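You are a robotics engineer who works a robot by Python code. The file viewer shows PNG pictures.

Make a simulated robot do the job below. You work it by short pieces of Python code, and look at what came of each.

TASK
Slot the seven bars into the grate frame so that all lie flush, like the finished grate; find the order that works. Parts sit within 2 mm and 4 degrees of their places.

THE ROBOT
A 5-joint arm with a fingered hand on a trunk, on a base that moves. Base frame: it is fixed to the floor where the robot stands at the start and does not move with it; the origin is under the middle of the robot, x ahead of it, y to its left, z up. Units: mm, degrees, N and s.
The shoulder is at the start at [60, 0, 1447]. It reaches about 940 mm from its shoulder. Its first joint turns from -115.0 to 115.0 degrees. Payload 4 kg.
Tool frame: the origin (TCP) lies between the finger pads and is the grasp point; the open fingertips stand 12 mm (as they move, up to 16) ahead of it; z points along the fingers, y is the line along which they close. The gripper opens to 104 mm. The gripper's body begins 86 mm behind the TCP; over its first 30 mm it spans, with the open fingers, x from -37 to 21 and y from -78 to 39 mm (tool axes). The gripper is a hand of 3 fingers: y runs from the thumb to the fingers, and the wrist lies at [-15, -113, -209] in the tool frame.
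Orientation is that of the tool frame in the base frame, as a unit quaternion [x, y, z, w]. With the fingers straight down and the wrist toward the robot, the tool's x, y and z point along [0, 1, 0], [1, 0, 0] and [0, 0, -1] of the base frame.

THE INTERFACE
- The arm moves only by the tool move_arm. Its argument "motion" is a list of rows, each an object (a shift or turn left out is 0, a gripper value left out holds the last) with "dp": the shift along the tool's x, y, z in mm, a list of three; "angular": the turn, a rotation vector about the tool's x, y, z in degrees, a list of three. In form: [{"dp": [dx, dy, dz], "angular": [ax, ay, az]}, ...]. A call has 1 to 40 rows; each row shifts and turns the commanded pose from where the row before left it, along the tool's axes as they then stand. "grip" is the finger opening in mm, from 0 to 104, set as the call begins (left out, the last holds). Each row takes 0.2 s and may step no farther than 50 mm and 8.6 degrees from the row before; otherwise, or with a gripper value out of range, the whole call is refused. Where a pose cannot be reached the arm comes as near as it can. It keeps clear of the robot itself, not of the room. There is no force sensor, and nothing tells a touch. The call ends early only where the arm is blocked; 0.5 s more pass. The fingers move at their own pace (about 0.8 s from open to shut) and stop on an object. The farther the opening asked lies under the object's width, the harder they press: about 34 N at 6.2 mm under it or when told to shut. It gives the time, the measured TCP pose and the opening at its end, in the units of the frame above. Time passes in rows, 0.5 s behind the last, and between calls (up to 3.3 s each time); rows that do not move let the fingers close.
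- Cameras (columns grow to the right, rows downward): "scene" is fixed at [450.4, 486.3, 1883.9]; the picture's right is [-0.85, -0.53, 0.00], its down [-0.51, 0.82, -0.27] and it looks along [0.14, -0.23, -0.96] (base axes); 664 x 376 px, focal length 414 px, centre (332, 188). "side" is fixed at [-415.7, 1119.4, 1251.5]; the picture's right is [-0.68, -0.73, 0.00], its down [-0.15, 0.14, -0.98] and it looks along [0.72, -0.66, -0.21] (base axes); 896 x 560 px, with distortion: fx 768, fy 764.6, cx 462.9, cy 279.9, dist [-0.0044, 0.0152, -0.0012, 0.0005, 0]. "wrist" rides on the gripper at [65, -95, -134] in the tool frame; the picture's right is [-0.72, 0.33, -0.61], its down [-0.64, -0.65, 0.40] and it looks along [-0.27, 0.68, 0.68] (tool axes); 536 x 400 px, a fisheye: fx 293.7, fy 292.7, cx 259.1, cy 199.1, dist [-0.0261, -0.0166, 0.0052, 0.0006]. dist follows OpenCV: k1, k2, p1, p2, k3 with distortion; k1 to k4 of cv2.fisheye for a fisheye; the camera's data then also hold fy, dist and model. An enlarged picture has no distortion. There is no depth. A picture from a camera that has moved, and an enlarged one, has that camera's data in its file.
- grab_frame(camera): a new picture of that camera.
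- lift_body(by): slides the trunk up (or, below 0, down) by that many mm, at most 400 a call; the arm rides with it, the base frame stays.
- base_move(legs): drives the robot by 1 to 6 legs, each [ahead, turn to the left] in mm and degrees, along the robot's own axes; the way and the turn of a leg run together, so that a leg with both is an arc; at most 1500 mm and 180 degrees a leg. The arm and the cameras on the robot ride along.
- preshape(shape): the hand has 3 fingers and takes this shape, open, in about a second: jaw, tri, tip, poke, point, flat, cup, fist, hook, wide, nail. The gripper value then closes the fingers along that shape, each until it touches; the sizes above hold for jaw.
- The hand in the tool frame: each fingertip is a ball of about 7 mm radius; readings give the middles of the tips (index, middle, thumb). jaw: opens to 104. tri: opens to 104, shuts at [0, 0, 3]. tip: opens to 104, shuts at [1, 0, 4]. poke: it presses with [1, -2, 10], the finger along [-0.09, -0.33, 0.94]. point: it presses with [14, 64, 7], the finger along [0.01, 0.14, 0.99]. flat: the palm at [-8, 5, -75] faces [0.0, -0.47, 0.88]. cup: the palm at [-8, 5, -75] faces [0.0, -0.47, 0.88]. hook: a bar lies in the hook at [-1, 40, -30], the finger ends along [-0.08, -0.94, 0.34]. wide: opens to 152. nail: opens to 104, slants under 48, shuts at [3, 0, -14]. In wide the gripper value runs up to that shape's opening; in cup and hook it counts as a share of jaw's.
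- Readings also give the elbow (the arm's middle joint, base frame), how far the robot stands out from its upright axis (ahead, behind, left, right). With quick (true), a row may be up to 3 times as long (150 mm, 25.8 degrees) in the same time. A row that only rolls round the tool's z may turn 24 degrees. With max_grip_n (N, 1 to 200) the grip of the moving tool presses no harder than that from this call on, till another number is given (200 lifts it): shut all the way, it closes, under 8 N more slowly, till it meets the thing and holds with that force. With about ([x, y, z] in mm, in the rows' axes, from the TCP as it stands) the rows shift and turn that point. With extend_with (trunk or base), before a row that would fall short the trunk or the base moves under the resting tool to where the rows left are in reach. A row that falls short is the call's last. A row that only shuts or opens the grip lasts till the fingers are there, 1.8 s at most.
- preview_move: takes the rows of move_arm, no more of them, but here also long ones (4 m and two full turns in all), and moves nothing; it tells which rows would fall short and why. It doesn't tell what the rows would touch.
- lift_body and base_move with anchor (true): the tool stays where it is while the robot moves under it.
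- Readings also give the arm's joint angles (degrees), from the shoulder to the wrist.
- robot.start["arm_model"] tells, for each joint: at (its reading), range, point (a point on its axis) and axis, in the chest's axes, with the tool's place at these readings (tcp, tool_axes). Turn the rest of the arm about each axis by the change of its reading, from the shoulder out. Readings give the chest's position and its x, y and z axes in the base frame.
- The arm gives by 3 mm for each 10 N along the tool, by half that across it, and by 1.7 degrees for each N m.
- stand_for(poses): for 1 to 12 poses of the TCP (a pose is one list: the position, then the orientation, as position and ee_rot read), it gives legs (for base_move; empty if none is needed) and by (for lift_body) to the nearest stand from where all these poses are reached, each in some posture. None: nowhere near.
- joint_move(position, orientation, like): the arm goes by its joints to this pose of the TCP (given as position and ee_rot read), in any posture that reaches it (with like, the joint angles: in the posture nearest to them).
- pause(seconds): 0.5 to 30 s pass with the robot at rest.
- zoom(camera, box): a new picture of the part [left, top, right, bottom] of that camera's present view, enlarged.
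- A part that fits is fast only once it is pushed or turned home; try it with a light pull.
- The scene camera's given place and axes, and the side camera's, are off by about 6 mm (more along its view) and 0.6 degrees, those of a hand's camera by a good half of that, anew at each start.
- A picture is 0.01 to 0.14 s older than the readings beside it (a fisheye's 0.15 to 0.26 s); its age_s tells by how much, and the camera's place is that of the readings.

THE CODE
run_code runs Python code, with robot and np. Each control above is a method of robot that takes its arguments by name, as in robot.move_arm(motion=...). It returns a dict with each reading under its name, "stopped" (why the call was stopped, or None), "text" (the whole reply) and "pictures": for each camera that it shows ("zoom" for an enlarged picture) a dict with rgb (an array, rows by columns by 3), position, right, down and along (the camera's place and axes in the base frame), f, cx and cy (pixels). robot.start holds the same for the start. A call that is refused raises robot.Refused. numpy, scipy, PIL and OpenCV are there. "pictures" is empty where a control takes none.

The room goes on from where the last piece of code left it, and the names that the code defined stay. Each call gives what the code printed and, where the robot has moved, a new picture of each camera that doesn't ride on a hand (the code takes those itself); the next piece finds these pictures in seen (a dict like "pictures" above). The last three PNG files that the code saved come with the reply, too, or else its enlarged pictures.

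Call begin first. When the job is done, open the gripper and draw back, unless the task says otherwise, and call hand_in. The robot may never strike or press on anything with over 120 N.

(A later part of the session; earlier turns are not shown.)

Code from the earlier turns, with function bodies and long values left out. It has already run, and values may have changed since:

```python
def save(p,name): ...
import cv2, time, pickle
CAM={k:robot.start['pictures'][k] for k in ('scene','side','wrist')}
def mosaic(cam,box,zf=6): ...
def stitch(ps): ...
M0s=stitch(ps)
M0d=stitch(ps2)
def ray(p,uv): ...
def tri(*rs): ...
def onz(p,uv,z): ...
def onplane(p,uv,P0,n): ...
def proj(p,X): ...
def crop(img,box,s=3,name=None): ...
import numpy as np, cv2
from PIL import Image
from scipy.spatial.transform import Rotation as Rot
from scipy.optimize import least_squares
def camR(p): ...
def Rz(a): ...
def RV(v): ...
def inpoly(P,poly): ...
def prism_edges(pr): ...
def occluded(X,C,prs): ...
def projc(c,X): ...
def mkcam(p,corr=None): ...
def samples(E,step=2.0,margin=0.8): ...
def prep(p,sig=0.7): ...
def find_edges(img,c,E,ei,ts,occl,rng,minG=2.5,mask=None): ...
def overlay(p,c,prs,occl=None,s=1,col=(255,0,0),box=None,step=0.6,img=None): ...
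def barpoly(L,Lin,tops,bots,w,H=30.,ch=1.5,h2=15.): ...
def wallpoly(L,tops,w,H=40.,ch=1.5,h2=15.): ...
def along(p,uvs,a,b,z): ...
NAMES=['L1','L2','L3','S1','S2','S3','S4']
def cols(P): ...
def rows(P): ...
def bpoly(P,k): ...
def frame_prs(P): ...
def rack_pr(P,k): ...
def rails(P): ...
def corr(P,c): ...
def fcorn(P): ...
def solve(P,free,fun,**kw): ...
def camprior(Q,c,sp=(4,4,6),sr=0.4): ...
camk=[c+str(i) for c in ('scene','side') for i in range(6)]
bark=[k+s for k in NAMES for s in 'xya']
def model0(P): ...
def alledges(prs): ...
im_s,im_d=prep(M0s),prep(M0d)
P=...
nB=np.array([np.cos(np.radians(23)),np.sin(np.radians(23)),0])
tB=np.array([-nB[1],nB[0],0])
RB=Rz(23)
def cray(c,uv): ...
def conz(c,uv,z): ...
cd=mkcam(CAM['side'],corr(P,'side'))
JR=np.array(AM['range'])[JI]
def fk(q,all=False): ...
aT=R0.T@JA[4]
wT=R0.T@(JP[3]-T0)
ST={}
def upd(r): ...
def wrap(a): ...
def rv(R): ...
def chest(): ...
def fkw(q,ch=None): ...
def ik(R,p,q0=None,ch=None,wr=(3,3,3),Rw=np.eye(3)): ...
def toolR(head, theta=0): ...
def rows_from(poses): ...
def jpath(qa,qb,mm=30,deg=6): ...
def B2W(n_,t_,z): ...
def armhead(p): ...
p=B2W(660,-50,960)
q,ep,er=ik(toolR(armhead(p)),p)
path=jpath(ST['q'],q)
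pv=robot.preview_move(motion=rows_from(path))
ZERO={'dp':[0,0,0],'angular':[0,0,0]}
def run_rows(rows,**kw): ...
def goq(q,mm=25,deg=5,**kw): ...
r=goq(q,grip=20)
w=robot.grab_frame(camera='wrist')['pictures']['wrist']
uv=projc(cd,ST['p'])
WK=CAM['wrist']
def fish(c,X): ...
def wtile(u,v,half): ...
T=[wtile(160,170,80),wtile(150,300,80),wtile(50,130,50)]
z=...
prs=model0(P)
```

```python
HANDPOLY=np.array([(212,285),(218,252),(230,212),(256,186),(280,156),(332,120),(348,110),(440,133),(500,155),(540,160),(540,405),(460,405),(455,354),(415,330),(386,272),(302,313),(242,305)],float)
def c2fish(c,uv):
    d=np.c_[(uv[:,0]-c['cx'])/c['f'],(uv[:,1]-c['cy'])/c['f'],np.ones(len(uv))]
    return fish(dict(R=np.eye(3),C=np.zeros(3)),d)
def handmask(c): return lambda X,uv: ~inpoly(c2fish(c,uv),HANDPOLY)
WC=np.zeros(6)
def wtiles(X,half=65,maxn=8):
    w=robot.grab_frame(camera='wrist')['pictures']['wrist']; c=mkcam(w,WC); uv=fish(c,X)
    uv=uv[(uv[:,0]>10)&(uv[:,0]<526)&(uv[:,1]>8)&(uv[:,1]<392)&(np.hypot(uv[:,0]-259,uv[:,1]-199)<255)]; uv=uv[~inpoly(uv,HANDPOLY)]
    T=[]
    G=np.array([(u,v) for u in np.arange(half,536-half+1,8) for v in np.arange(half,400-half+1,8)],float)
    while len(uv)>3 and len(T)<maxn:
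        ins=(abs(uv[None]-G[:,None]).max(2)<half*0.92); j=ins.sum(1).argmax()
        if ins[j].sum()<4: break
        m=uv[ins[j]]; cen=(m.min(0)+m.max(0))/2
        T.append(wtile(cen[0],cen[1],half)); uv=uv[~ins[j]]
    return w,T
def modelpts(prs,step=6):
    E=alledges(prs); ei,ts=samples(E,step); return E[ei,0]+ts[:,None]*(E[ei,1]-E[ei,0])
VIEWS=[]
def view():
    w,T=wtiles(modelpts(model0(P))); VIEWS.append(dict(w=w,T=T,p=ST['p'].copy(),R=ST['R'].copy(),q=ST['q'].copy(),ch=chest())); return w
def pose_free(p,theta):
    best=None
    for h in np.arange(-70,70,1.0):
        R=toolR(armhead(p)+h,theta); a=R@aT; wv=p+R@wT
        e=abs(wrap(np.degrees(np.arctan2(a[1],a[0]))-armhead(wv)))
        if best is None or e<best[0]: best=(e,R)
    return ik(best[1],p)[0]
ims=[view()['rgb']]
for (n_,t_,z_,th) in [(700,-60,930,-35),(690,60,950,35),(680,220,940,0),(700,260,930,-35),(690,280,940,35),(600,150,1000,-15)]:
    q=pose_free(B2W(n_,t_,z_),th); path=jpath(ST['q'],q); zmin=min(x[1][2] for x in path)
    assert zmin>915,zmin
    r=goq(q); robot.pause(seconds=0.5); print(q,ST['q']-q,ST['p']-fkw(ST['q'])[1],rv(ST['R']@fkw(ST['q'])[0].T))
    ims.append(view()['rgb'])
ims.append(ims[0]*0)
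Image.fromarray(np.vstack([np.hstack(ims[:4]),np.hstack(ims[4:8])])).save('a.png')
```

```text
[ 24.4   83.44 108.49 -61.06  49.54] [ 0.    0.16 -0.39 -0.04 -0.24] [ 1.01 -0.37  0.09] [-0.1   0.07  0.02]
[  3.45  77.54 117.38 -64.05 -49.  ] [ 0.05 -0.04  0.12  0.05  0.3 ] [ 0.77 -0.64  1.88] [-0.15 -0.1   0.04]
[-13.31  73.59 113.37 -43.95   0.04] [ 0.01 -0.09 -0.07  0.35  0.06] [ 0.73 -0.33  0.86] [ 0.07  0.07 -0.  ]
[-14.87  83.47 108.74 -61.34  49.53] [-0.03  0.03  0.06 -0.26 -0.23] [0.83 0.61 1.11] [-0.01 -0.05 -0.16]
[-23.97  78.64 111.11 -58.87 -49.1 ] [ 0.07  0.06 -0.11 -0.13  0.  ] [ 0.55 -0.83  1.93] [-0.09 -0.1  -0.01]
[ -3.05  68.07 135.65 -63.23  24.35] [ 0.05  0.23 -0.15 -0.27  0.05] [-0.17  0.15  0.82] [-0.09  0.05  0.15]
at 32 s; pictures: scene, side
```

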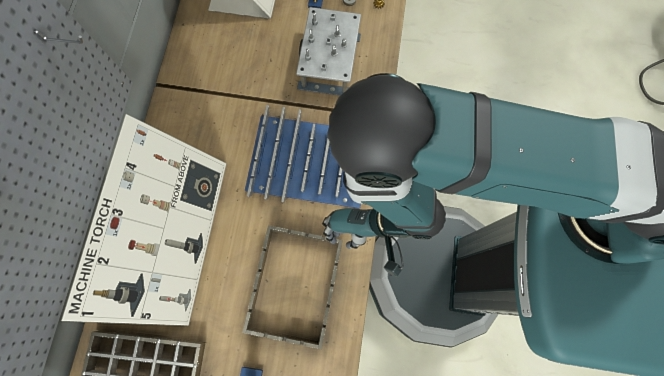

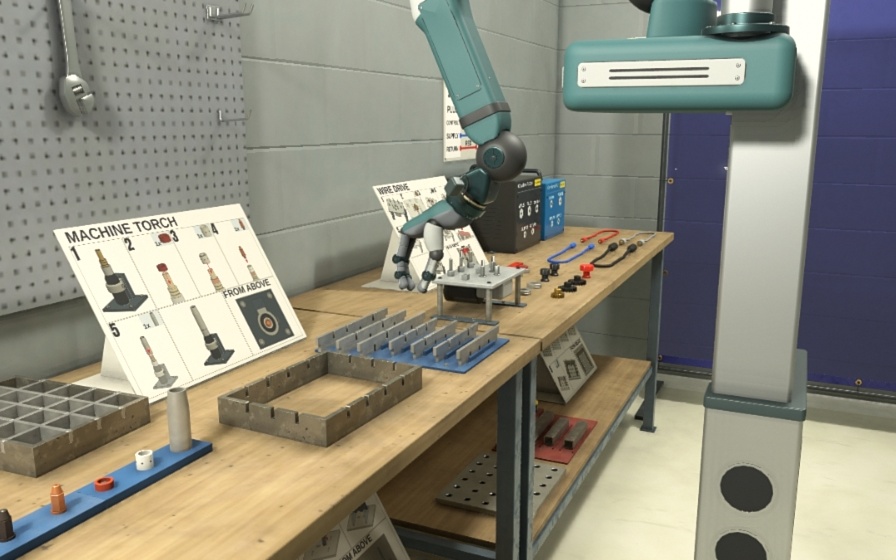

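View /workdir/runs/start0/a.png

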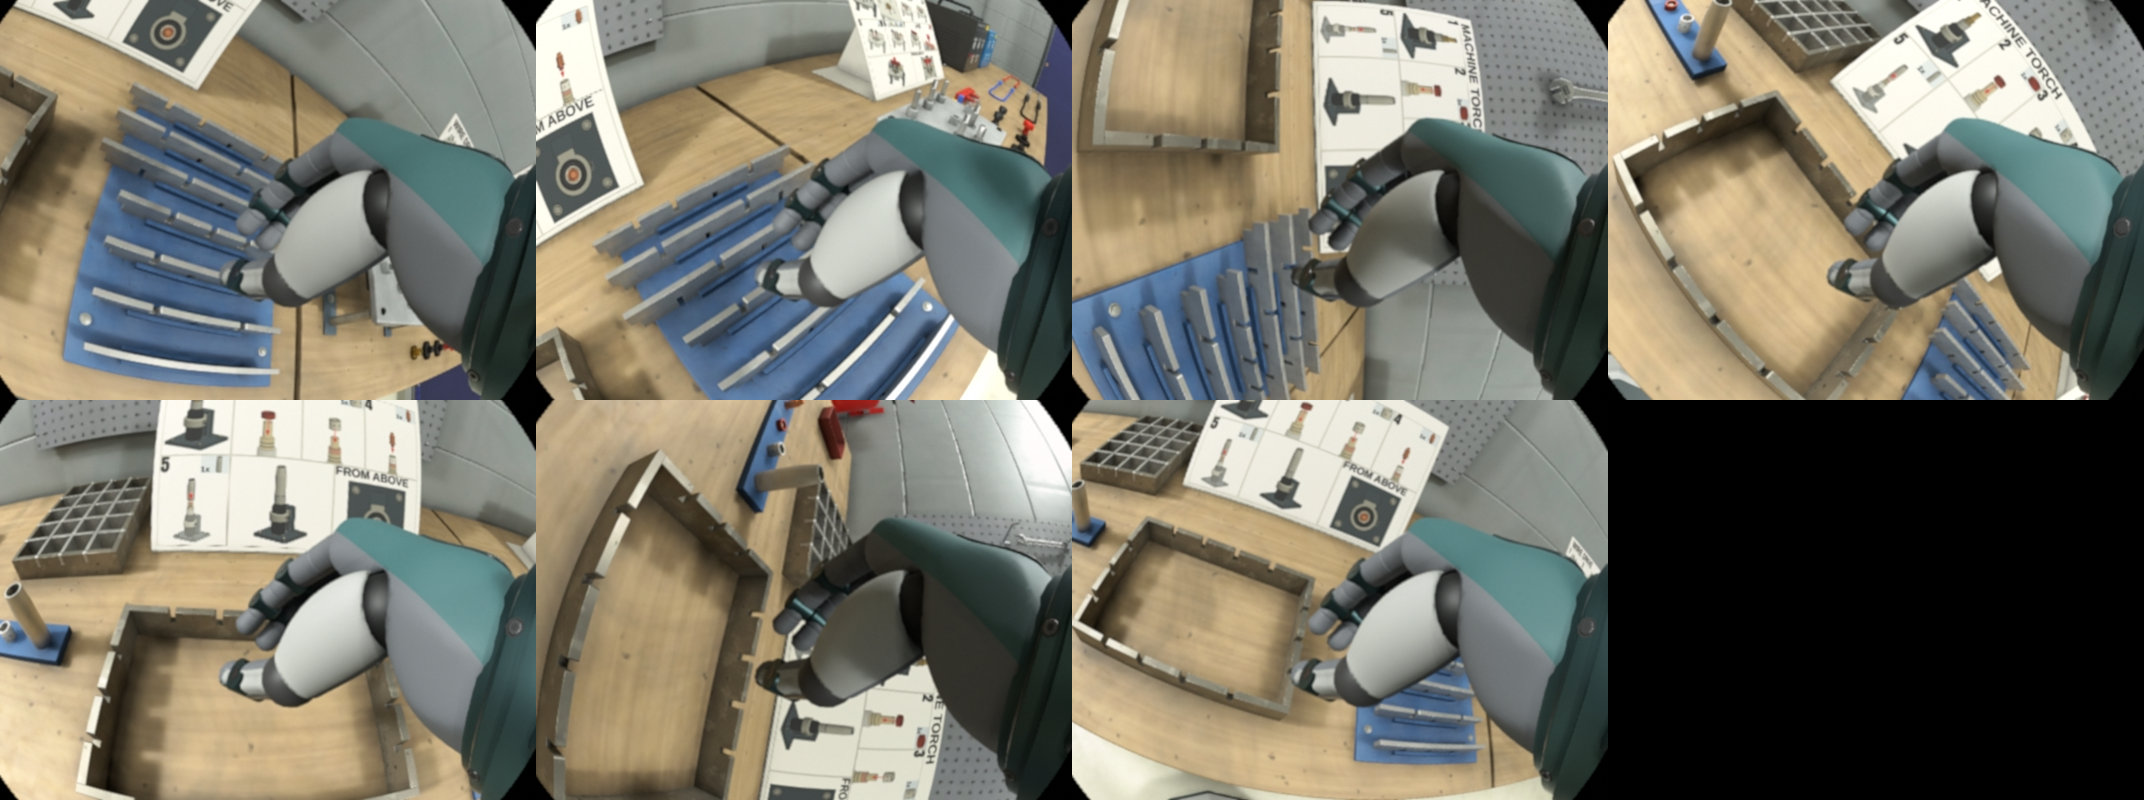

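```python
def rob(d,s): return np.sign(d)*np.sqrt(np.log1p((d/s)**2))
def fit_cam(T,prs,occl,x0,rngs=(12,8,5,3,2,2),mask=True,prior=None,step=3.):
    E=alledges(prs); ei,ts=samples(E,step); X=E[ei,0]+ts[:,None]*(E[ei,1]-E[ei,0]); x=np.array(x0,float)
    for z in T:
        if '_im' not in z: z['_im']=prep(z); z['_im2']=prep(z,1.6)
    for rng in rngs:
        obs=[]
        for z in T:
            c=mkcam(z,x); i,q,nr,G=find_edges(z['_im2'] if rng>6 else z['_im'],c,E,ei,ts,occl,rng,minG=1.5 if rng>6 else 2.5,mask=handmask(c) if mask else None); obs.append((z,X[i],q,nr,G))
        def f(x):
            d=np.concatenate([rob(((projc(mkcam(z,x),Xi)-q)*nr).sum(1),max(rng/3.5,0.6))*np.clip(G/8,0.3,1) for z,Xi,q,nr,G in obs]+[(x-x0)/np.array([5,5,5,1,1,1.])]); return d
        x=least_squares(f,x,max_nfev=15).x
    d=np.concatenate([((projc(mkcam(z,x),Xi)-q)*nr).sum(1) for z,Xi,q,nr,G in obs])
    return x,int((abs(d)<0.8).sum()),len(d)
prs=model0(P); occl=prs+rails(P)
def barend(k):
    L=P['FL'] if k[0]=='L' else P['FW']; return np.array([P[k+'x'],P[k+'y'],P['bz']])+tB*L/2+nB*3
mp=[(T[0],barend('L1'),(209,14)),(T[0],barend('L3'),(122,183)),(T[0],barend('S1'),(191,342)),(T[1],barend('S4'),(109,357)),(T[1],barend('S3'),(179,183)),(T[2],fcorn(P)['A'],(353,207))]
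x=least_squares(lambda x: np.r_[np.concatenate([projc(mkcam(z,x),X)-uv for z,X,uv in mp]),x/np.array([8,8,8,1,1,1])],np.zeros(6)).x; print(x)
t0=time.time(); rs=np.random.RandomState(0)
for j,v in enumerate(VIEWS):
    best=None
    for s in range(1 if j==0 else 5):
        x0=x if s==0 else (np.zeros(6) if s==1 else x*0.5+rs.randn(6)*[3,3,3,.3,.3,.3])
        res=fit_cam(v['T'],prs,occl,x0,rngs=(5,3,2,2) if j==0 else (16,12,8,5,3,2))
        if best is None or res[1]>best[1]: best=res
        if best[1]>0.7*best[2]: break
    v['x']=best[0]; print(j,len(v['T']),best,time.time()-t0)
```

```text
[ 0.31  2.03  5.27  0.06 -0.1   0.18]
0 8 (array([ 0.08,  3.45,  7.11,  0.04,  0.22, -0.21]), 1878, 2435) 1.2097835540771484
1 6 (array([-1.68,  4.05,  6.57,  0.04,  0.15, -0.38]), 1113, 1516) 2.994982957839966
2 7 (array([ 0.12,  2.91,  7.95, -0.03,  0.23, -0.35]), 2096, 2935) 6.86053991317749
3 7 (array([ 0.78,  2.92,  7.26,  0.12,  0.18, -0.43]), 1480, 1998) 11.002036571502686
4 4 (array([-0.48,  5.41,  6.62,  0.09,  0.08, -0.35]), 543, 815) 18.15132713317871
5 7 (array([ 1.55,  3.85,  7.67, -0.06,  0.13, -0.28]), 843, 1278) 28.543988943099976
6 6 (array([-0.87,  3.76,  6.88,  0.11,  0.08, -0.31]), 1539, 1968) 31.144648790359497
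at 32 s; pictures: none, as the robot has not moved
```

```python
cen=np.array([620,350,855.])
def fhe(x,show=False):
    r=[]; Rw=Rz(x[9]); tw=x[6:9]
    for v in VIEWS:
        cm=mkcam(v['w'],v['x']); C=Rw@(cm['C']-cen)+cen+tw; R=cm['R']@Rw.T
        cr=mkcam(v['w'],x[:6]); e=np.r_[(cr['C']-C),rv(cr['R'].T@R)]
        if show: print(e)
        r.append(e/np.array([.4,.4,.4,.1,.1,.1]))
    return np.concatenate(r)
r=least_squares(fhe,np.zeros(10)); print(r.x, np.sqrt(np.diag(np.linalg.inv(r.jac.T@r.jac)))); fhe(r.x,True)
HE=r.x.copy()
# camera in tool frame as reported
for v in VIEWS:
    c=mkcam(v['w']); print(v['R'].T@(c['C']-v['p']), rv(c['R']@v['R']))
```

```text
[ 0.83  4.69  6.41  0.1   0.11 -0.4  -0.58 -2.    0.39 -0.12] [0.34 0.22 0.66 0.05 0.04 0.05 0.43 0.34 0.57 0.06]
[-0.27  0.64  0.06  0.04 -0.08 -0.1 ]
[-0.61 -0.28 -0.5   0.01  0.06  0.06]
[ 0.03 -0.33  0.93  0.03 -0.12 -0.02]
[-0.48 -0.18 -0.49 -0.02 -0.08  0.11]
[1.06 0.6  0.39 0.05 0.03 0.1 ]
[-0.09 -0.07 -0.52  0.05  0.01 -0.08]
[ 0.36 -0.39  0.12  0.08  0.02  0.07]
[  64.55  -96.28 -134.21] [  38.79  -48.01 -134.4 ]
[  62.45  -96.72 -135.38] [  38.77  -47.9  -134.38]
[  65.44  -95.4  -135.23] [  38.9   -48.02 -134.55]
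[  66.14  -96.09 -133.48] [  39.04  -47.92 -134.15]
[  64.35  -95.17 -134.22] [  38.86  -47.78 -134.25]
[  66.71  -94.57 -133.7 ] [  38.69  -48.01 -134.48]
[  64.7   -95.69 -134.19] [  38.9   -47.91 -134.35]
at 32 s; pictures: none, as the robot has not moved
```

```python
WC=HE[:6].copy()
def toW(X): return Rz(HE[9])@(np.asarray(X)-cen)+cen+HE[6:9]
Pold=dict(P)
f_=toW([P['fx'],P['fy'],P['fz']]); P.update(fx=f_[0],fy=f_[1],fz=f_[2],fyaw=P['fyaw']+HE[9],bz=P['bz']+HE[8])
for k in NAMES:
    b=toW([P[k+'x'],P[k+'y'],0]); P[k+'x'],P[k+'y']=b[:2]; P[k+'a']+=HE[9]
def recorr(p,cm):
    C=toW(cm['C']); R=cm['R']@Rz(HE[9]).T; R0_=camR(p); return np.r_[R0_@(C-p['position']),rv(R@R0_.T)]
for c,m in (('scene',M0s),('side',M0d)):
    for i,v in enumerate(recorr(m,mkcam(m,corr(Pold,c)))): P[c+str(i)]=float(v)
for v in VIEWS: v['x']=recorr(v['w'],mkcam(v['w'],v['x']))
# bundle: dims + all cameras, frame pose fixed as gauge
for j,v in enumerate(VIEWS):
    for i in range(6): P['v%d_%d'%(j,i)]=float(v['x'][i])
imgs=[(M0s,im_s,'scene',False),(M0d,im_d,'side',False)]+[(z,z['_im'],'v%d_'%j,True) for j,v in enumerate(VIEWS) for z in v['T']]
freeb=['bz','FW','wt','FH','w','h2','H','th','gap','dL','c0','c1','c2','c3','r0','r1','r2']+camk+bark+['v%d_%d'%(j,i) for j in range(len(VIEWS)) for i in range(6)]
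t0=time.time(); PB=dict(P)
for rng in (2,1.5):
    prs=model0(PB); E=alledges(prs); ei,ts=samples(E,2.5); obs=[]; oc=prs+rails(PB)
    for p,im,c,m in imgs:
        cc=mkcam(p,corr(PB,c)); i,q_,nr,G=find_edges(im,cc,E,ei,ts,oc,rng,mask=handmask(cc) if m else None); obs.append((p,c,ei[i],ts[i],q_,nr,G,mkcam(p)))
    def fun(Q):
        E=alledges(model0(Q)); r=[]; cache={}
        for p,c,e,t_,q_,nr,G,c0 in obs:
            if c not in cache: cache[c]=mkcam(p,corr(Q,c))
            cc=dict(c0,R=cache[c]['R'],C=cache[c]['C'])
            X=E[e,0]+t_[:,None]*(E[e,1]-E[e,0]); d=((projc(cc,X)-q_)*nr).sum(1)
            r.append(rob(d,0.6)*np.clip(G/10,0.3,1))
        return np.concatenate(r)
    PB,r=solve(PB,freeb,fun,max_nfev=10); print(time.time()-t0,np.std(r.fun))
print({k:round(v,2) for k,v in PB.items() if k[0]!='v'})
q=np.array([-70,70,95,-55,0.]); path=jpath(ST['q'],q); print([np.round(x[1]@RB) for x in path[::3]]); print(robot.preview_move(motion=rows_from(path))['text'])
```

```text
16.208998441696167 0.6800805218445026
31.735076427459717 0.6423229792495414
{'fx': np.float64(543.97), 'fy': np.float64(506.94), 'fz': np.float64(858.91), 'fyaw': np.float64(-69.49), 'FL': 260.0, 'FW': 189.95, 'wt': 7.82, 'FH': 39.7, 'w': 6.69, 'ch': 1.2, 'h2': 14.64, 'H': 29.72, 'th': 5.98, 'gap': 0.77, 'dL': -0.07, 'c0': -78.02, 'c1': -30.98, 'c2': 18.06, 'c3': 69.11, 'r0': -47.0, 'r1': -4.97, 'r2': 40.09, 'bz': 854.86, 'L1x': 816.52, 'L1y': 263.15, 'L1a': -67.08, 'L2x': 775.13, 'L2y': 245.55, 'L2a': 112.91, 'L3x': 733.6, 'L3y': 228.09, 'L3a': -67.09, 'S1x': 692.15, 'S1y': 210.47, 'S1a': 112.91, 'S2x': 650.65, 'S2y': 193.02, 'S2a': -67.08, 'S3x': 609.19, 'S3y': 175.42, 'S3a': 112.9, 'S4x': 567.65, 'S4y': 157.95, 'S4a': -67.1, 'scene0': 2.12, 'scene1': -0.13, 'scene2': -2.51, 'scene3':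 0.39, 'scene4': -0.01, 'scene5': -0.08, 'side0': -0.43, 'side1': 0.88, 'side2': 3.85, 'side3': -0.24, 'side4': -0.37, 'side5': 0.12}
[array([601., 149., 999.]), array([627., 198., 998.]), array([646., 253., 999.]), array([ 657.,  315., 1003.]), array([ 657.,  381., 1009.]), array([ 647.,  450., 1017.]), array([ 625.,  521., 1028.]), array([ 591.,  590., 1041.]), array([ 545.,  656., 1056.]), array([ 487.,  717., 1074.])]
every row is in reach
fingertips at the last pose, as now bent (base frame): [[132.0, 874.0, 1088.0], [149.0, 875.0, 1088.0], [140.0, 845.0, 1070.0]]
at 32 s; pictures: scene, side
```

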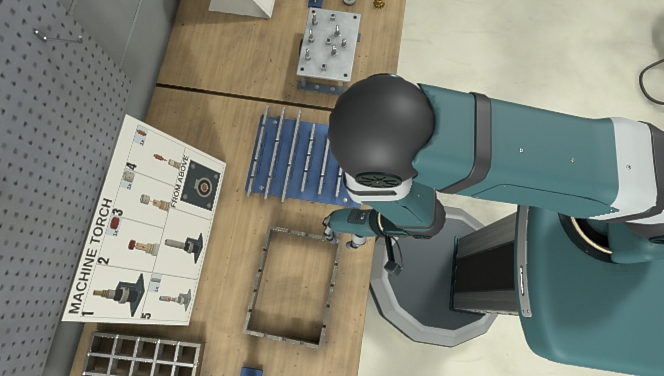

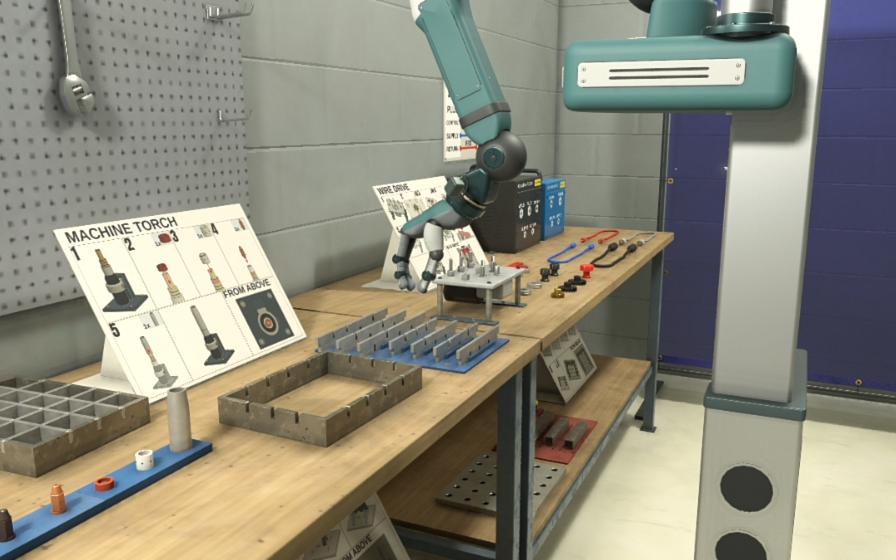

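```python
for k in camk+bark+['bz']: P[k]=PB[k]
P.update(gap=0.72,w=6.72,H=29.8,h2=14.75,FH=39.8,wt=7.9)
P={k:float(v) for k,v in P.items() if k[0]!='v'}
goq([-70,65,100,-50,0.]); upd(robot.pause(seconds=0.5)); print(ST['p']@RB)
w1=robot.grab_frame(camera='wrist')['pictures']['wrist']
goq([-80,62,100,-45,60.]); upd(robot.pause(seconds=0.5)); print(ST['p']@RB)
w2=robot.grab_frame(camera='wrist')['pictures']['wrist']
ims=[]
for w in (w1,w2):
    im=w['rgb'].copy(); c=mkcam(w,WC)
    for X,col in [(CAM['side']['position'],(255,0,0))]+[(B2W(195+290*np.cos(a),900+290*np.sin(a),0),(0,0,255)) for a in np.linspace(0,6.28,24)]:
        u=fish(c,X)[0]; cv2.circle(im,(int(u[0]),int(u[1])),3 if col[0]==0 else 12,col,1)
    ims.append(im)
Image.fromarray(np.hstack(ims)).resize((1608,600)).save('a.png')
```

```text
[ 457.55  717.56 1092.7 ]
[ 329.64  767.62 1135.  ]
at 43 s; pictures: scene, side, a.png
```

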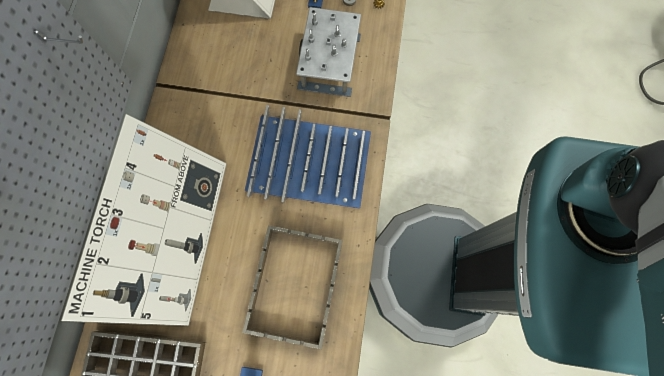

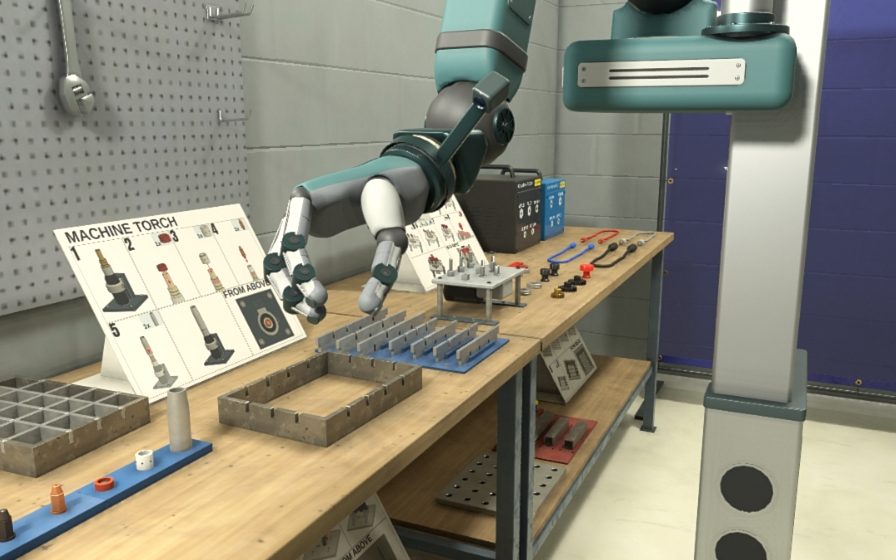

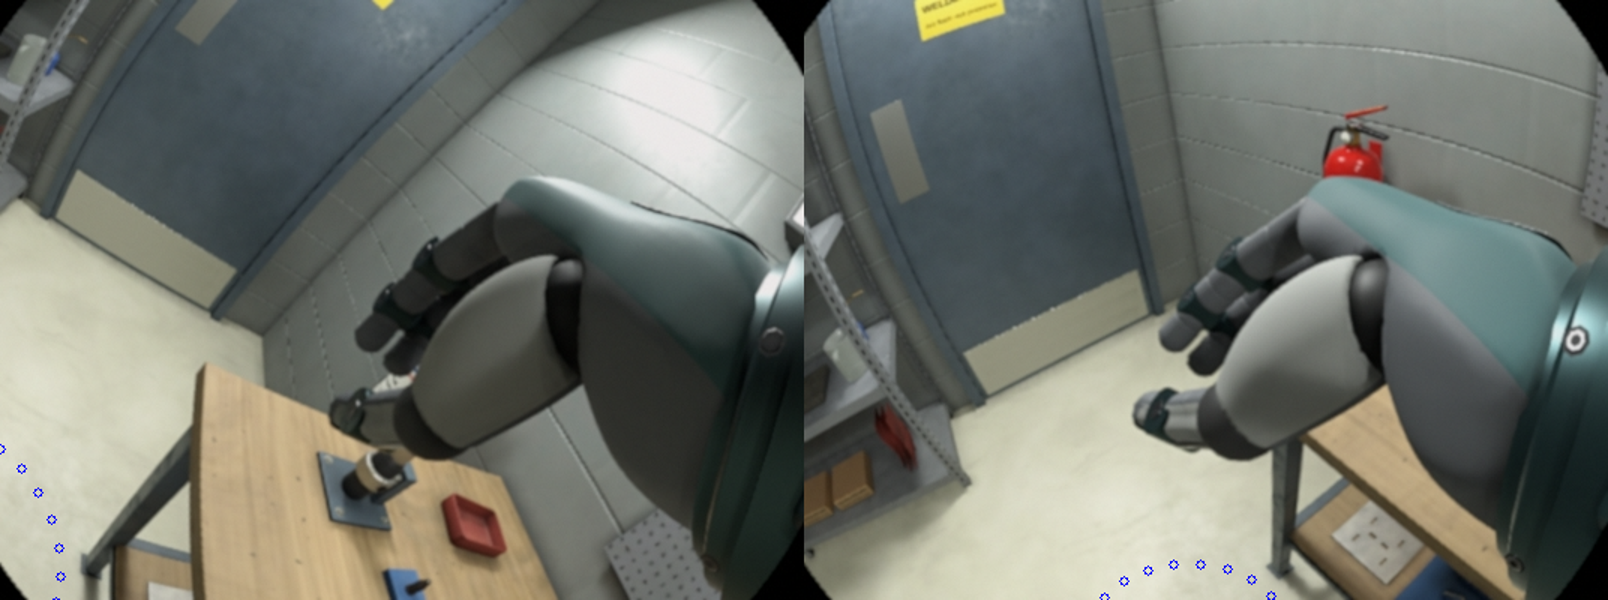

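```python
def mark(w):
    im=w['rgb'].copy(); c=mkcam(w,WC)
    for X,col in [(CAM['side']['position'],(255,0,0)),(CAM['side']['position']*[1,1,0],(255,0,0))]+[(B2W(195+290*np.cos(a),900+290*np.sin(a),0),(0,0,255)) for a in np.linspace(0,6.28,24)]:
        u=fish(c,X)[0]; cv2.circle(im,(int(u[0]),int(u[1])),3 if col[0]==0 else 12,col,1)
    return im
goq([-95,55,95,-55,50.]); upd(robot.pause(seconds=0.5)); print(ST['p']@RB)
w3=robot.grab_frame(camera='wrist')['pictures']['wrist']
goq([-85,70,85,-5,40.]); upd(robot.pause(seconds=0.5)); print(ST['p']@RB)
w4=robot.grab_frame(camera='wrist')['pictures']['wrist']
Image.fromarray(np.hstack([mark(w3),mark(w4)])).resize((1608,600)).save('a.png')
def fray(w,uv):
    c=mkcam(w,WC); x=np.array([(uv[0]-WK['cx'])/WK['f'],(uv[1]-WK['cy'])/WK['fy']]); rd=np.linalg.norm(x); th=rd; k=WK['dist']
    for _ in range(20): th=rd/(1+k[0]*th**2+k[1]*th**4+k[2]*th**6+k[3]*th**8)
    return c['C'],c['R'].T@np.r_[np.sin(th)*x/rd,np.cos(th)]
def fonz(w,uv,z):
    o,d=fray(w,uv); return o+d*(z-o[2])/d[2]
for nm,uv in [('bench corner',(204,365)),('torch base',(320,453)),('torch base',(390,530))]: print(nm,fonz(w1,np.array(uv)/1.5,820)@RB)
print('tube',tri(fray(VIEWS[4]['w'],(14,191)),fray(VIEWS[3]['w'],(115,4)))[0]@RB)
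```

```text
[ 149.72  838.99 1292.9 ]
[ 271.45  721.38 1010.  ]
bench corner [514.01 986.   820.  ]
torch base [682.91 918.52 820.  ]
torch base [777.22 820.32 820.  ]
tube [787.14 513.86 889.35]
at 51 s; pictures: scene, side, a.png
```

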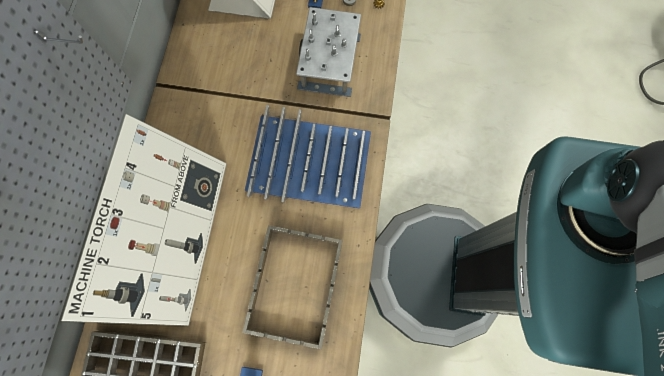

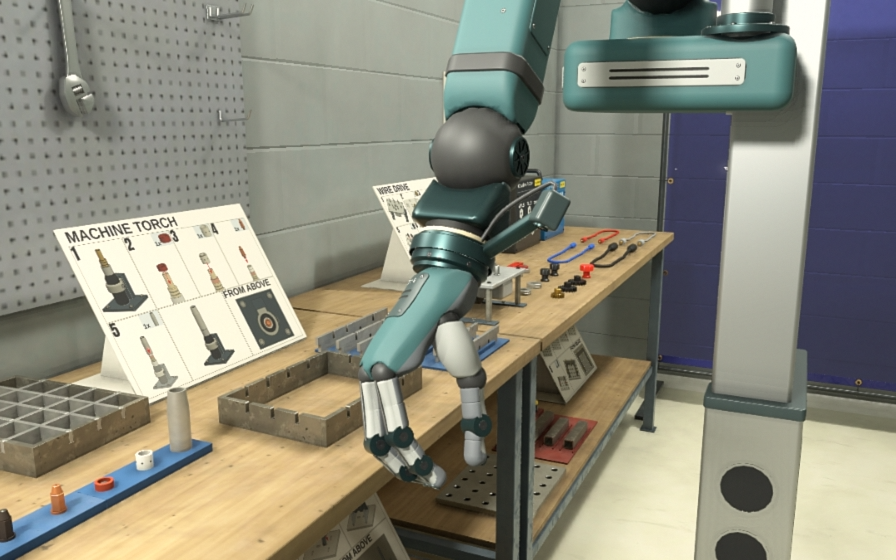

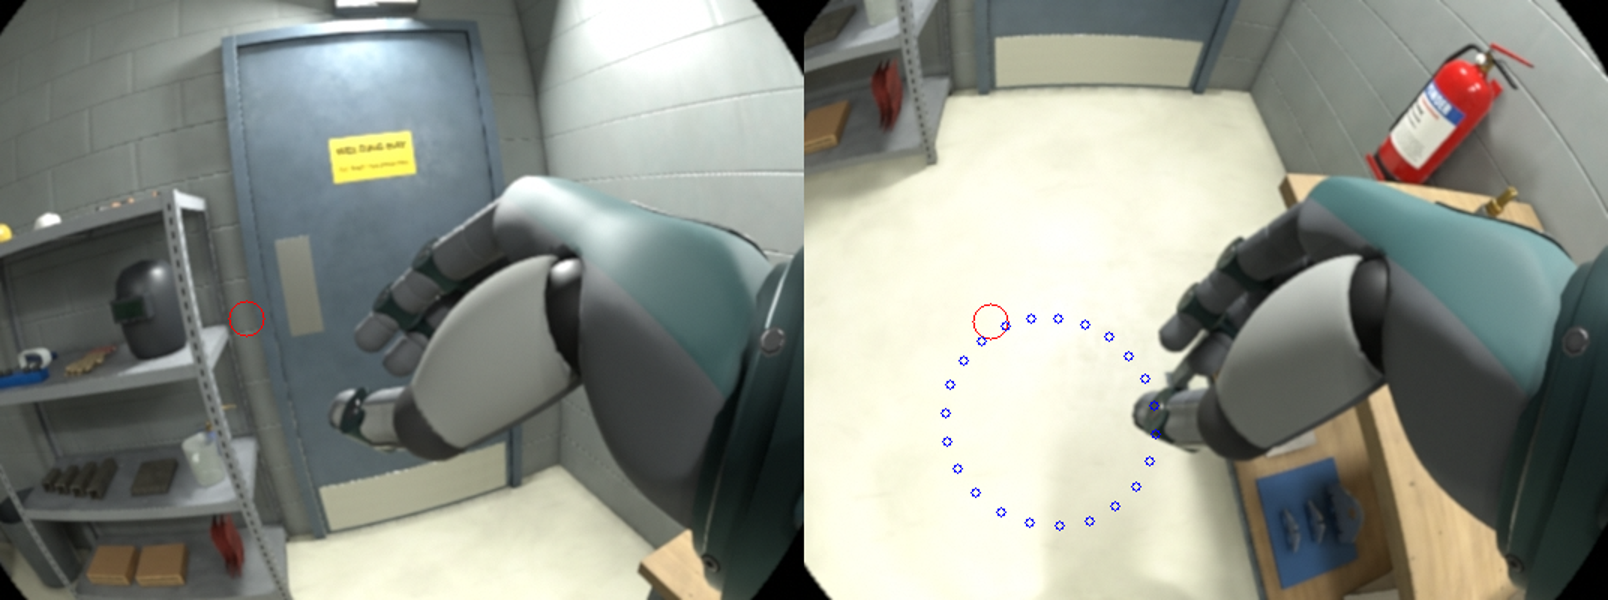

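```python
def framepose(): return Rz(P['fyaw']),np.array([P['fx'],P['fy'],P['fz']])
SLOT={'S1':2,'S3':0,'S2':3,'S4':1,'L1':1,'L2':2,'L3':0}
def goal(k):
    R,t=framepose()
    return (R,t+R@[0,rows(P)[SLOT[k]],0]) if k[0]=='L' else (R@Rz(90),t+R@[cols(P)[SLOT[k]],0,0])
def rackpose(k): return rack_pr(P,k)[:2]
def mul(A,B): return A[0]@B[0],A[0]@B[1]+A[1]
def inv(A): return A[0].T,-A[0].T@A[1]
def grasp(side,theta,s,depth):
    # tool pose in the bar's frame; side=+1: tool y = bar's +y
    return toolR(90*side,theta),np.array([s,0,-depth],float)
def station(T,bn,head,rev=False):
    R,p=T; a=R@aT; d=np.r_[a[:2],0]; d/=np.linalg.norm(d); d=-d if rev else d
    w=p+R@wT; off=Rz(head)@[60,0,0]; L=((w-off)@nB-bn)/(d@nB); b=w-off-L*d
    return b[:2],L
def ikbest(T,ch):
    best=None
    for q0 in ([0,80,80,-30,0],[0,80,80,-30,45],[0,80,80,-30,-45],[0,80,50,80,165],[0,80,50,80,-165]):
        q0=np.array(q0,float); s=ch[1]+ch[0]@[60,0,0]; q0[0]=-wrap(np.degrees(np.arctan2(T[1][1]-s[1],T[1][0]-s[0]))-ch[2])
        res=ik(T[0],T[1],q0,ch); e=np.linalg.norm(res[1])+np.linalg.norm(res[2])
        if best is None or e<best[0]: best=(e,res)
    return best[1]
def test(T,bn,head,zs,rev=False):
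    b,L=station(T,bn,head,rev); ch=(Rz(head),np.r_[b,zs],head); q,ep,er=ikbest(T,ch)
    print('  base',np.r_[b,0]@RB,'L %.0f'%L,'q',q,'err %.2f %.2f'%(np.linalg.norm(ep),np.linalg.norm(er)))
GR={'S1':grasp(-1,-36,13,7),'S3':grasp(-1,-36,20,7),'S2':grasp(1,36,16,4),'S4':grasp(1,36,16,4),'L1':grasp(1,0,-3,5),'L3':grasp(1,0,-3,5)}
for k,G in GR.items():
    print(k); test(mul(rackpose(k),G),195,23,1280); test(mul(goal(k),G),195,23,1280)
for th in (8,-8):
  for zs in (1250,1300,1350):
    G=grasp(-1,th,-3,5); print('L2',th,zs); test(mul(rackpose('L2'),G),195,23,zs); test(mul(goal('L2'),G),200,23,zs,True)
```

```text
S1
  base [ 195.   -471.41    0.  ] L 444 q [-37.87  72.32  95.81 -37.87  50.37] err 0.00 0.01
  base [195.   812.23   0.  ] L 562 q [ 54.53  81.63  66.2  -17.57  50.37] err 0.00 0.01
S3
  base [ 195.   -394.09    0.  ] L 330 q [-37.86  69.35 116.78 -55.87  50.37] err 0.00 0.01
  base [195.   923.51   0.  ] L 581 q [ 54.53  84.33  59.49 -13.56  50.37] err 0.00 0.01
S2
  base [195.   257.66   0.  ] L 388 q [ 38.03  66.68 109.33 -45.74 -50.36] err 0.00 0.00
  base [ 195.   -324.42    0.  ] L 526 q [-49.55  74.4   79.59 -23.73 -50.36] err 0.00 0.00
S4
  base [195.   187.58   0.  ] L 274 q [ 38.06  66.38 127.97 -64.09 -50.36] err 0.00 0.00
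  base [ 195.   -229.61    0.  ] L 533 q [-49.55  75.07  77.77 -22.57 -50.36] err 0.00 0.00
L1
  base [195.   -88.09   0.  ] L 486 q [  0.08  67.01  92.54 -16.54   0.01] err 0.00 0.00
  base [195.   261.25   0.  ] L 325 q [  2.48  59.63 124.22 -40.84   0.01] err 0.00 0.00
L3
  base [195. -88.   0.] L 396 q [  0.09  61.93 111.31 -30.23   0.01] err 0.00 0.00
  base [195.   261.26   0.  ] L 283 q [  2.48  59.8  130.87 -47.66   0.01] err 0.00 0.00
L2 8 1250
  base [195.    16.57   0.  ] L 449 q [ 10.54  59.79 103.72 -21.24 -13.14] err 0.00 0.00
  base [200.   372.31   0.  ] L 607 q [ 12.95  75.79  61.26  80.7  166.86] err 0.00 0.00
L2 8 1300
  base [195.    16.57   0.  ] L 449 q [ 10.54  67.63  98.64 -23.99 -13.14] err 0.00 0.00
  base [200.   372.31   0.  ] L 607 q [ 12.95  83.59  54.25  79.91 166.86] err 0.00 0.00
L2 8 1350
  base [195.    16.57   0.  ] L 449 q [ 10.54  75.63  92.33 -25.68 -13.14] err 0.00 0.00
  base [200.   372.31   0.  ] L 607 q [ 12.95  92.85  43.94  80.96 166.86] err 0.00 0.00
L2 -8 1250
  base [ 195.   -204.53    0.  ] L 448 q [-10.39  60.42 103.41 -21.56  13.15] err 0.00 0.00
  base [200.   211.18   0.  ] L 600 q [  -7.98   75.25   63.4    79.1  -166.85] err 0.00 0.00
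L2 -8 1300
  base [ 195.   -204.53    0.  ] L 448 q [-10.39  68.27  98.22 -24.22  13.15] err 0.00 0.00
  base [200.   211.18   0.  ] L 600 q [  -7.98   83.01   56.51   78.23 -166.85] err 0.00 0.00
L2 -8 1350
  base [ 195.   -204.53    0.  ] L 448 q [-10.39  76.29  91.81 -25.83  13.15] err 0.00 0.00
  base [200.   211.18   0.  ] L 600 q [  -7.98   92.08   46.6    79.08 -166.85] err 0.00 0.00
at 51 s; pictures: none, as the robot has not moved
```

```python
o,d=fray(w4,(472,128)); s_=((B2W(730,870,0)-o)[:2]@d[:2])/(d[:2]@d[:2]); print('torch top',(o+s_*d)@RB)
def basepose():
    Rc,pc,h=chest(); return pc[:2],h
def setj1(v):
    q=ST['q'].copy(); q[0]=v; goq(q,mm=35,deg=5)
def turn_keep(dh):
    # turn the base by dh, keeping the hand over the bench
    while abs(dh)>0.05:
        h=chest()[2]; rel=wrap(h-ST['q'][0]-23)   # hand heading from the bench normal
        room=(42-rel) if dh>0 else (rel+42)
        if room<min(abs(dh),15):
            want=np.clip(-np.sign(dh)*(min(abs(dh),84)-42),-42,42)
            setj1(np.clip(wrap(h-23-want),-108,108)); continue
        s=np.sign(dh)*min(abs(dh),room); upd(robot.base_move(legs=[[0,float(s)]])); dh-=s
def drive(b,head):
    p,h=basepose(); d=np.array(b)-p; L=np.linalg.norm(d); a=np.degrees(np.arctan2(d[1],d[0]))
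    if abs(wrap(a-113))>90: a=wrap(a+180); L=-L
    turn_keep(wrap(a-h))
    p,h=basepose(); d=np.array(b)-p; a=np.degrees(np.arctan2(d[1],d[0])); L=np.linalg.norm(d)
    if abs(wrap(a-h))>90: a=wrap(a+180); L=-L
    legs=([[0,float(wrap(a-h))]] if abs(wrap(a-h))>0.3 else [])+[[float(L),0]]
    upd(robot.base_move(legs=legs))
    turn_keep(wrap(head-chest()[2]))
    p,h=basepose(); print('base',np.r_[p,0]@RB,'want',np.r_[b,0]@RB,'heading %.2f'%h)
def trunk(z):
    by=z-ST['cp'][2]
    if abs(by)>3: upd(robot.lift_body(by=float(by)))
qc=np.array([0,45,125,-35,50.]); print(fkw(qc)[1]@RB, [np.round(x[1]@RB) for x in jpath(ST['q'],qc)[::3]])
goq(qc)
T=mul(rackpose('S1'),GR['S1']); b,L=station(T,195,23)
drive(b,23); print(ST['q'],ST['p']@RB)
```

```text
torch top [728.46 874.04 971.83]
[ 775.16  140.43 1142.23] [array([ 271.,  723., 1010.]), array([ 358.,  708., 1022.]), array([ 441.,  681., 1034.]), array([ 518.,  641., 1047.]), array([ 587.,  592., 1059.]), array([ 647.,  533., 1072.]), array([ 696.,  466., 1085.]), array([ 735.,  395., 1098.]), array([ 761.,  319., 1112.]), array([ 775.,  242., 1125.]), array([ 777.,  166., 1138.])]
base [ 196.17 -474.04    0.  ] want [ 195.   -471.41    0.  ] heading 23.28
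[ 42.   44.8 125.2 -34.9  50. ] [ 670.29 -794.13 1143.2 ]
at 78 s; pictures: scene, side
```

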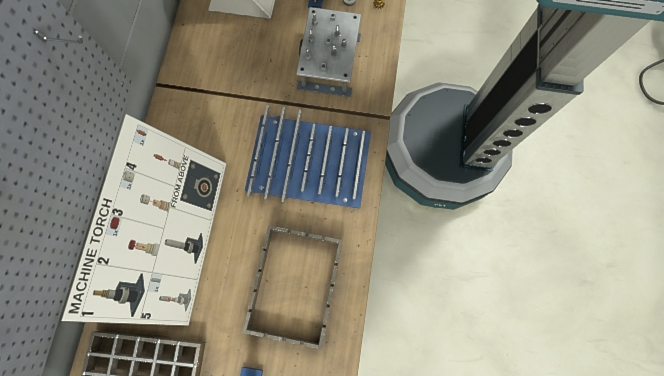

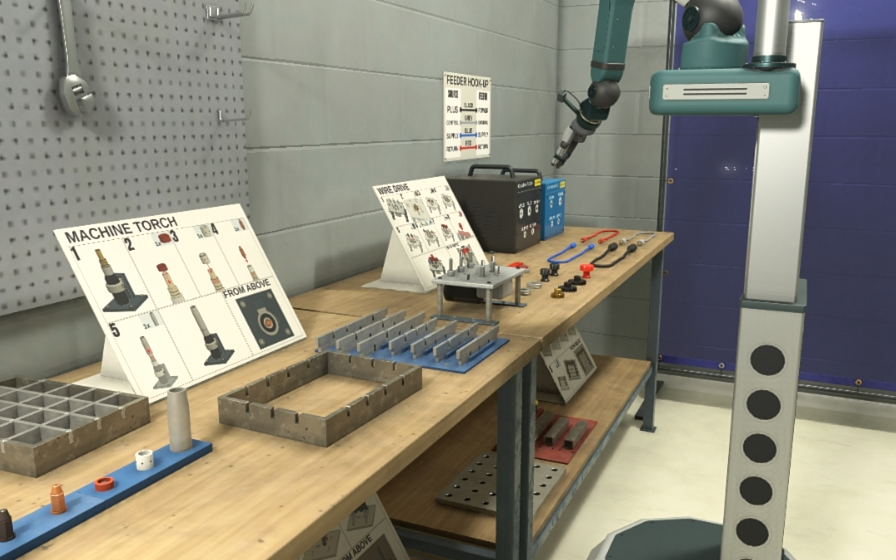

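```python
# nominal camera-in-tool from all readings so far
CT_R=Rot.from_matrix([mkcam(v['w'])['R']@v['R'] for v in VIEWS]).mean().as_matrix(); CT_p=np.mean([v['R'].T@(mkcam(v['w'])['C']-v['p']) for v in VIEWS],0)
HES=[]
def note_he(w):
    c=mkcam(w); HES.append((c['R']@ST['R'],ST['R'].T@(c['C']-ST['p'])))
WHERE={k:'rack' for k in NAMES}
def statics():
    prs=frame_prs(P)
    for k in NAMES:
        if WHERE[k]=='rack': prs.append(rack_pr(P,k))
        elif WHERE[k]=='frame': prs.append(goal(k)+(bpoly(P,k),P['th']))
    return prs
def tool_from_cam(c):
    # undo the hand-eye correction, then nominal mount
    Rn=RV(WC[3:]).T@c['R']; Cn=c['C']-Rn.T@WC[:3]; Rt=Rn.T@CT_R; return Rt,Cn-Rt@CT_p
def settle():
    upd(robot.pause(seconds=0.6))
def look_tool(show=True):
    settle(); prs=statics(); w,T=wtiles(modelpts(prs),maxn=7); note_he(w)
    x,ni,na=fit_cam(T,prs,prs+rails(P),WC,rngs=(8,5,3,2,2)); Tt=tool_from_cam(mkcam(w,x))
    print('inl',ni,na,'vision-reading: dp(bench)',(Tt[1]-ST['p'])@RB,'dr',rv(Tt[0]@ST['R'].T)@RB)
    return Tt,w,T,x
def line(Tnow,Ttgt,mm=8,deg=3,wr=(3,3,3),Rw=np.eye(3),about=None):
    # straight way in the model's frame; 'about' = point (tool frame) that is held exactly
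    F=fkw(ST['q']); A=mul(F,inv(Tnow)); T1=mul(A,Ttgt); ab=np.zeros(3) if about is None else np.array(about,float)
    w=rv(F[0].T@T1[0]); a0=F[1]+F[0]@ab; a1=T1[1]+T1[0]@ab
    n=int(max(1,np.ceil(np.linalg.norm(a1-a0)/mm),np.ceil(np.linalg.norm(w)/deg))); poses=[F]; q=ST['q'].copy()
    for s in np.linspace(0,1,n+1)[1:]:
        R=F[0]@RV(w*s); a=a0+(a1-a0)*s
        def f(q):
            R_,p_=fkw(q); return np.r_[(p_+R_@ab-a)*10,(Rw.T@rv(R_@R.T))*np.array(wr)]
        q=least_squares(f,np.clip(q,JR[:,0]+.01,JR[:,1]-.01),bounds=(JR[:,0],JR[:,1])).x; poses.append(fkw(q))
    er=Rw.T@rv(poses[-1][0]@T1[0].T); ep=poses[-1][1]+poses[-1][0]@ab-a1
    return rows_from(poses),ep,er,q
def up(T,dz): return T[0],T[1]+[0,0,dz]
Tg=mul(rackpose('S1'),GR['S1'])
q,ep,er=ikbest(up(Tg,110),chest()); print(q,ep,er)
setj1(q[0]); goq(q)
rows_,ep,er,q=line((ST['R'],ST['p']),up(Tg,45),mm=12); print(ep,er); run_rows(rows_+[ZERO],grip=22)
Tt,w,T,x=look_tool(); print('tool in bar',mul(inv(rackpose('S1')),Tt)[1],rackpose('S1')[0].T@rv(Tt[0]@Tg[0].T))
def sheet(ims,ncol=3,name='a.png',size=536):
    ims=[np.array(Image.fromarray(i).resize((size,int(i.shape[0]*size/i.shape[1])))) if i.shape[1]!=size else i for i in ims]
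    Hm=max(i.shape[0] for i in ims); ims=[np.pad(i,((0,Hm-i.shape[0]),(0,0),(0,0))) for i in ims]
    while len(ims)%ncol: ims.append(ims[0]*0)
    Image.fromarray(np.vstack([np.hstack(ims[i:i+ncol]) for i in range(0,len(ims),ncol)])).save(name)
prs=statics(); sheet([w['rgb']]+[overlay(z,mkcam(z,x),prs,prs+rails(P)) for z in T[:5]])
```

```text
[-37.82  81.64  87.48 -38.86  50.53] [ 0. -0.  0.] [0.06 0.11 0.14]
[ 0. -0. -0.] [0.04 0.07 0.09]
inl 1234 1642 vision-reading: dp(bench) [-0.35 -0.31 -0.86] dr [ 0.   -0.06  0.01]
tool in bar [14.16 -1.7  35.98] [-0.29 -0.2   0.11]
at 88 s; pictures: scene, side, a.png
```

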